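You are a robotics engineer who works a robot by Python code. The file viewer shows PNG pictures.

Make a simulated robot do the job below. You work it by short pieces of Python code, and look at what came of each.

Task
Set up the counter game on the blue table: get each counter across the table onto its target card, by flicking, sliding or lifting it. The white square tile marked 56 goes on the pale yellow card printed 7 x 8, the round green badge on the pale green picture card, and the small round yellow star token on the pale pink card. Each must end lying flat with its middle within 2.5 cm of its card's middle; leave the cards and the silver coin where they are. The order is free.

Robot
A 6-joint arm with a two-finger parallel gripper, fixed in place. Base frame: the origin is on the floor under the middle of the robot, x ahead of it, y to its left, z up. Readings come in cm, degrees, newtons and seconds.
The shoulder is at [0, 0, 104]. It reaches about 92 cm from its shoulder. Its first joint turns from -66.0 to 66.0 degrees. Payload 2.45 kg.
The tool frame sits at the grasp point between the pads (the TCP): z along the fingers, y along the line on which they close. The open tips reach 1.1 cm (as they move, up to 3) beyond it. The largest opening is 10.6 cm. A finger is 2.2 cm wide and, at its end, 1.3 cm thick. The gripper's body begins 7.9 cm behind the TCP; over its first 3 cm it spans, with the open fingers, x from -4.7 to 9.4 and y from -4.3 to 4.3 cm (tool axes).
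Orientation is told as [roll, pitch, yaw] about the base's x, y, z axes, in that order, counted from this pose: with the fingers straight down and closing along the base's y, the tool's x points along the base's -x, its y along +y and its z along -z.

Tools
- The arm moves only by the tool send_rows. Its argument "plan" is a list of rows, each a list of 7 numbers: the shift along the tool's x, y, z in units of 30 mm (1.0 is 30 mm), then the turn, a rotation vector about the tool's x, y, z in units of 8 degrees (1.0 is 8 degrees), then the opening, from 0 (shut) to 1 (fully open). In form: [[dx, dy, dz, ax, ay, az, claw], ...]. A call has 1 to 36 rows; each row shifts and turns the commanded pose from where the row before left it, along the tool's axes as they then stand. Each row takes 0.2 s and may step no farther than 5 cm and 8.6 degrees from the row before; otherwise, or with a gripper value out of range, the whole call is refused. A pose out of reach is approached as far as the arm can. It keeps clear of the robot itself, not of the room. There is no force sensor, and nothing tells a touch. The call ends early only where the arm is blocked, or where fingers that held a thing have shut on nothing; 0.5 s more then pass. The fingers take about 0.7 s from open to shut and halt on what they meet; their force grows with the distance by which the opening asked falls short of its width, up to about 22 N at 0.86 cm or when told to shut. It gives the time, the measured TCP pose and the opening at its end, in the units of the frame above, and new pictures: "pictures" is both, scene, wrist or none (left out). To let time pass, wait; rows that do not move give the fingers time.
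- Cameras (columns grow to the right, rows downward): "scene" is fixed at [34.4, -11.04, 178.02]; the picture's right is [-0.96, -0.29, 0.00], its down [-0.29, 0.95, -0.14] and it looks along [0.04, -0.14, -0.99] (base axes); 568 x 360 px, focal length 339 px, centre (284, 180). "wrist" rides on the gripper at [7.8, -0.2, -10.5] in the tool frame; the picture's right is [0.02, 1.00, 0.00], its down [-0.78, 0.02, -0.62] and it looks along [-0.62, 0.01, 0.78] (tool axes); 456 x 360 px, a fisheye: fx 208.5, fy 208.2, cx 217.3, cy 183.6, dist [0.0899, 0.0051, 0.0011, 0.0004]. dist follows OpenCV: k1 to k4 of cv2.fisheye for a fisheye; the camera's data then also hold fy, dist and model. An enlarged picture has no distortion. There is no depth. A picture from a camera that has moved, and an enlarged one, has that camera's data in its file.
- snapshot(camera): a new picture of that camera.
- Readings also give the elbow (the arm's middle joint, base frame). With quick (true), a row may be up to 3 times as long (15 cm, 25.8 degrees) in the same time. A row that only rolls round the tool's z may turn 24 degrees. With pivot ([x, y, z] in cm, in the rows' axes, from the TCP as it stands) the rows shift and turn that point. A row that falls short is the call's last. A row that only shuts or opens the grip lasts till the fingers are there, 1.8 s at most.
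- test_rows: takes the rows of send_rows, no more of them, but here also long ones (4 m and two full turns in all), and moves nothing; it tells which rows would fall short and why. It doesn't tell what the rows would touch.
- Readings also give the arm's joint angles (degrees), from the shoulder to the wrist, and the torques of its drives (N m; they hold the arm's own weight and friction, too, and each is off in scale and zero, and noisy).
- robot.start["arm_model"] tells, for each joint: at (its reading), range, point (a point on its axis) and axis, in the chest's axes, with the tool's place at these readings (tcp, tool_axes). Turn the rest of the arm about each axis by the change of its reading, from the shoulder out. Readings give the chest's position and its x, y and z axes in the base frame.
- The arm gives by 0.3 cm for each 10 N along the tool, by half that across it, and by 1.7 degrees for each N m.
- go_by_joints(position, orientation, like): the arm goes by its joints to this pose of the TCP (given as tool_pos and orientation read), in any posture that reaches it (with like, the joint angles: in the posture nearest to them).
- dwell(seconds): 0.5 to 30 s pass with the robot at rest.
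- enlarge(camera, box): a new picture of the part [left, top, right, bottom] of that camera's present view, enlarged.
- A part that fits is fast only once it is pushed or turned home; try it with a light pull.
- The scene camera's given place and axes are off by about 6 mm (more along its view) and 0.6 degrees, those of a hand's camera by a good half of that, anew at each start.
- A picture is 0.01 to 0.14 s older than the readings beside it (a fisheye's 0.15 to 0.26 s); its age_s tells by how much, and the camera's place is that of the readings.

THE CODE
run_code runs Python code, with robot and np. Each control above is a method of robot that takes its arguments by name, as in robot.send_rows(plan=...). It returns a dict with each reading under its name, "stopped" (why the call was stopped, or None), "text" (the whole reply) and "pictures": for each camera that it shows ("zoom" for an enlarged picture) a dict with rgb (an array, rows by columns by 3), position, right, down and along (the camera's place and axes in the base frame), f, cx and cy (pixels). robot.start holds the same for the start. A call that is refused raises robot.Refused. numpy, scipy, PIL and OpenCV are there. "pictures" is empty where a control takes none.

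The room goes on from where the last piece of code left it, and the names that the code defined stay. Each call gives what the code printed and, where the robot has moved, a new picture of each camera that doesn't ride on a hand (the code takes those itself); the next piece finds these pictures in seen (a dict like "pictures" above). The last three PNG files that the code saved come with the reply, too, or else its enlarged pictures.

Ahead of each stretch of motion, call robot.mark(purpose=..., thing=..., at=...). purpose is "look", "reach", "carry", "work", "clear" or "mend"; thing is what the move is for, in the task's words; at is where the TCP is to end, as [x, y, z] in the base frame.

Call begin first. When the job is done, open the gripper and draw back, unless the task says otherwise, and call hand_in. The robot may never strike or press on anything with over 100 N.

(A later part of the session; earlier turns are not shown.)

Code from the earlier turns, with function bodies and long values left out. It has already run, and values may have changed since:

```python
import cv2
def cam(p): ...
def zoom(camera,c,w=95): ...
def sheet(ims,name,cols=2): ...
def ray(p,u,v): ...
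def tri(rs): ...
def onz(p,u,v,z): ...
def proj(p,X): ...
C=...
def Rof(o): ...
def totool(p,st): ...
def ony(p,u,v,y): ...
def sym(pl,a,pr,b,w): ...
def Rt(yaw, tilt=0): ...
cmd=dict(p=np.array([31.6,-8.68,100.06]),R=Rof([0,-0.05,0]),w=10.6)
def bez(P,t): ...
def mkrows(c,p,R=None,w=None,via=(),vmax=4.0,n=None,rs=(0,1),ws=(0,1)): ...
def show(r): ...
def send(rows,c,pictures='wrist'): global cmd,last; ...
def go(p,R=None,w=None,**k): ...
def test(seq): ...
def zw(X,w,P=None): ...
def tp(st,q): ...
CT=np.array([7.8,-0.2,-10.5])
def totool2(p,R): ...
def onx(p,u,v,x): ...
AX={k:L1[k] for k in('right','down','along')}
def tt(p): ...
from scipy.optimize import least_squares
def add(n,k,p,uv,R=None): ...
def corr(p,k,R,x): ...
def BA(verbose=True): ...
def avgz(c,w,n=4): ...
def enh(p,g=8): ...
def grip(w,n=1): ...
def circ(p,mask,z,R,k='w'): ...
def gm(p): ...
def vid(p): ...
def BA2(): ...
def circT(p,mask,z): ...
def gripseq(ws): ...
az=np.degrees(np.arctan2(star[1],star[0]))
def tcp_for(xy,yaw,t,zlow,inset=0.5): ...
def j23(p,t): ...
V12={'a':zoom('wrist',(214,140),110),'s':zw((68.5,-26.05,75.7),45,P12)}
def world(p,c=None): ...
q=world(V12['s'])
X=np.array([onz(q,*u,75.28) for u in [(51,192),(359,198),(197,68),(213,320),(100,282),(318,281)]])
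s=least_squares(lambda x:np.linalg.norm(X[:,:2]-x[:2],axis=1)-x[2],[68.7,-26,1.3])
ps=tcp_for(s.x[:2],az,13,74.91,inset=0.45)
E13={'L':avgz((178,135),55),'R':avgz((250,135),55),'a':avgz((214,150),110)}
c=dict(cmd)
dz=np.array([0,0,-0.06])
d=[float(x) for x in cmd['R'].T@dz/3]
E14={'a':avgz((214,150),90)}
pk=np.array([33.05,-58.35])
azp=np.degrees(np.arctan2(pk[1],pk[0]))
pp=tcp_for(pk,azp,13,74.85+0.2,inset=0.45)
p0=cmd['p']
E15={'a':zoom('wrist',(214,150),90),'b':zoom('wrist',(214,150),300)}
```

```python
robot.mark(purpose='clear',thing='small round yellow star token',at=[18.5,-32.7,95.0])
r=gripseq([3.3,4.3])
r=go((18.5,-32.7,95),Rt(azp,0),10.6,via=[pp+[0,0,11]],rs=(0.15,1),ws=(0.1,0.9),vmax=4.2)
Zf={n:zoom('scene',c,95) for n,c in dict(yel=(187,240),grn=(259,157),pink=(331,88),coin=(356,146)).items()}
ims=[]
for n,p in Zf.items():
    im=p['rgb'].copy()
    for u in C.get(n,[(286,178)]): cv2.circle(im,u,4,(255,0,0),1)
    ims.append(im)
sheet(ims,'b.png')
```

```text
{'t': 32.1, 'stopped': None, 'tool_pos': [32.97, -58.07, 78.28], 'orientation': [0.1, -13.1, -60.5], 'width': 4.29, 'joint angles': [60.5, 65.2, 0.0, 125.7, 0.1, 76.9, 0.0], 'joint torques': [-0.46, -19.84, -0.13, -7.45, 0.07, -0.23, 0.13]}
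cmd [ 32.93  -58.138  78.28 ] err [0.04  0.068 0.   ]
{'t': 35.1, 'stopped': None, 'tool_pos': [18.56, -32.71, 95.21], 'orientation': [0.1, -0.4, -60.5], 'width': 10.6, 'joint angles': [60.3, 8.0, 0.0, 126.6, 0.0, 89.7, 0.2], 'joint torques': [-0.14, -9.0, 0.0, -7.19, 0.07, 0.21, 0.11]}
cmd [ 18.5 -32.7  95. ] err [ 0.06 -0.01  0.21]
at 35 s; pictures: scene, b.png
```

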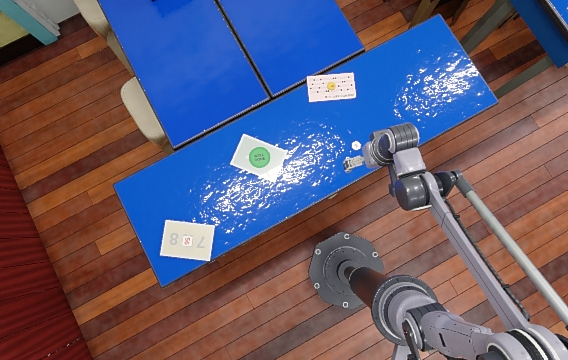

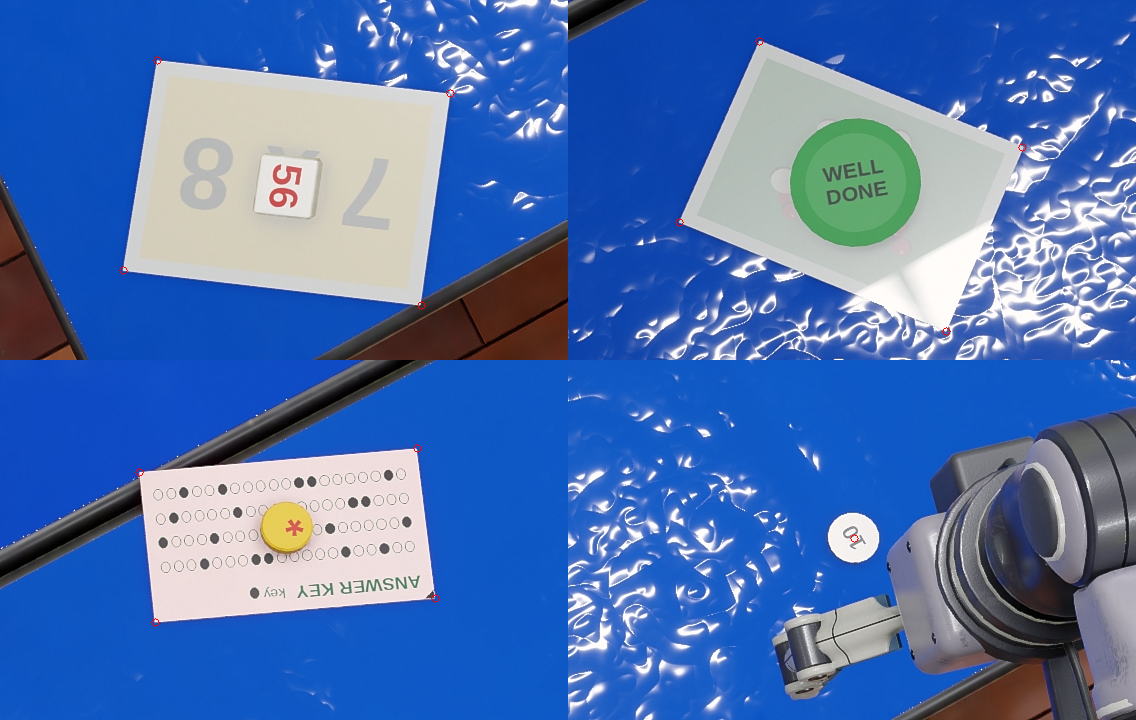

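```python
for n,u,h in [('yel',(286,186),0.9),('grn',(287,182),0.45),('pink',(287,165),0.45)]:
    m=np.mean([onz(Zf[n],*q,75.4) for q in C[n]],0);print(n,round(float(np.linalg.norm((onz(Zf[n],*u,75.4+h)-m)[:2])),2),'cm')
sheet([zw((33,-58.4,75.7),50)['rgb'],robot.snapshot(camera='wrist')['pictures']['wrist']['rgb'].repeat(2,0).repeat(2,1)[:456,456:912]],'b.png')
```

```text
yel 0.27 cm
grn 0.23 cm
pink 0.34 cm
at 35 s; pictures: b.png
```

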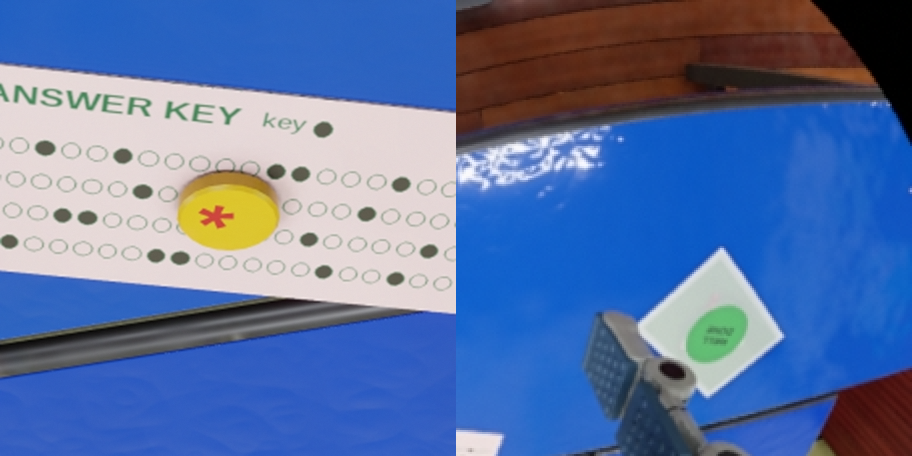

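Request:
hand_in()

```text
Handed in.
```

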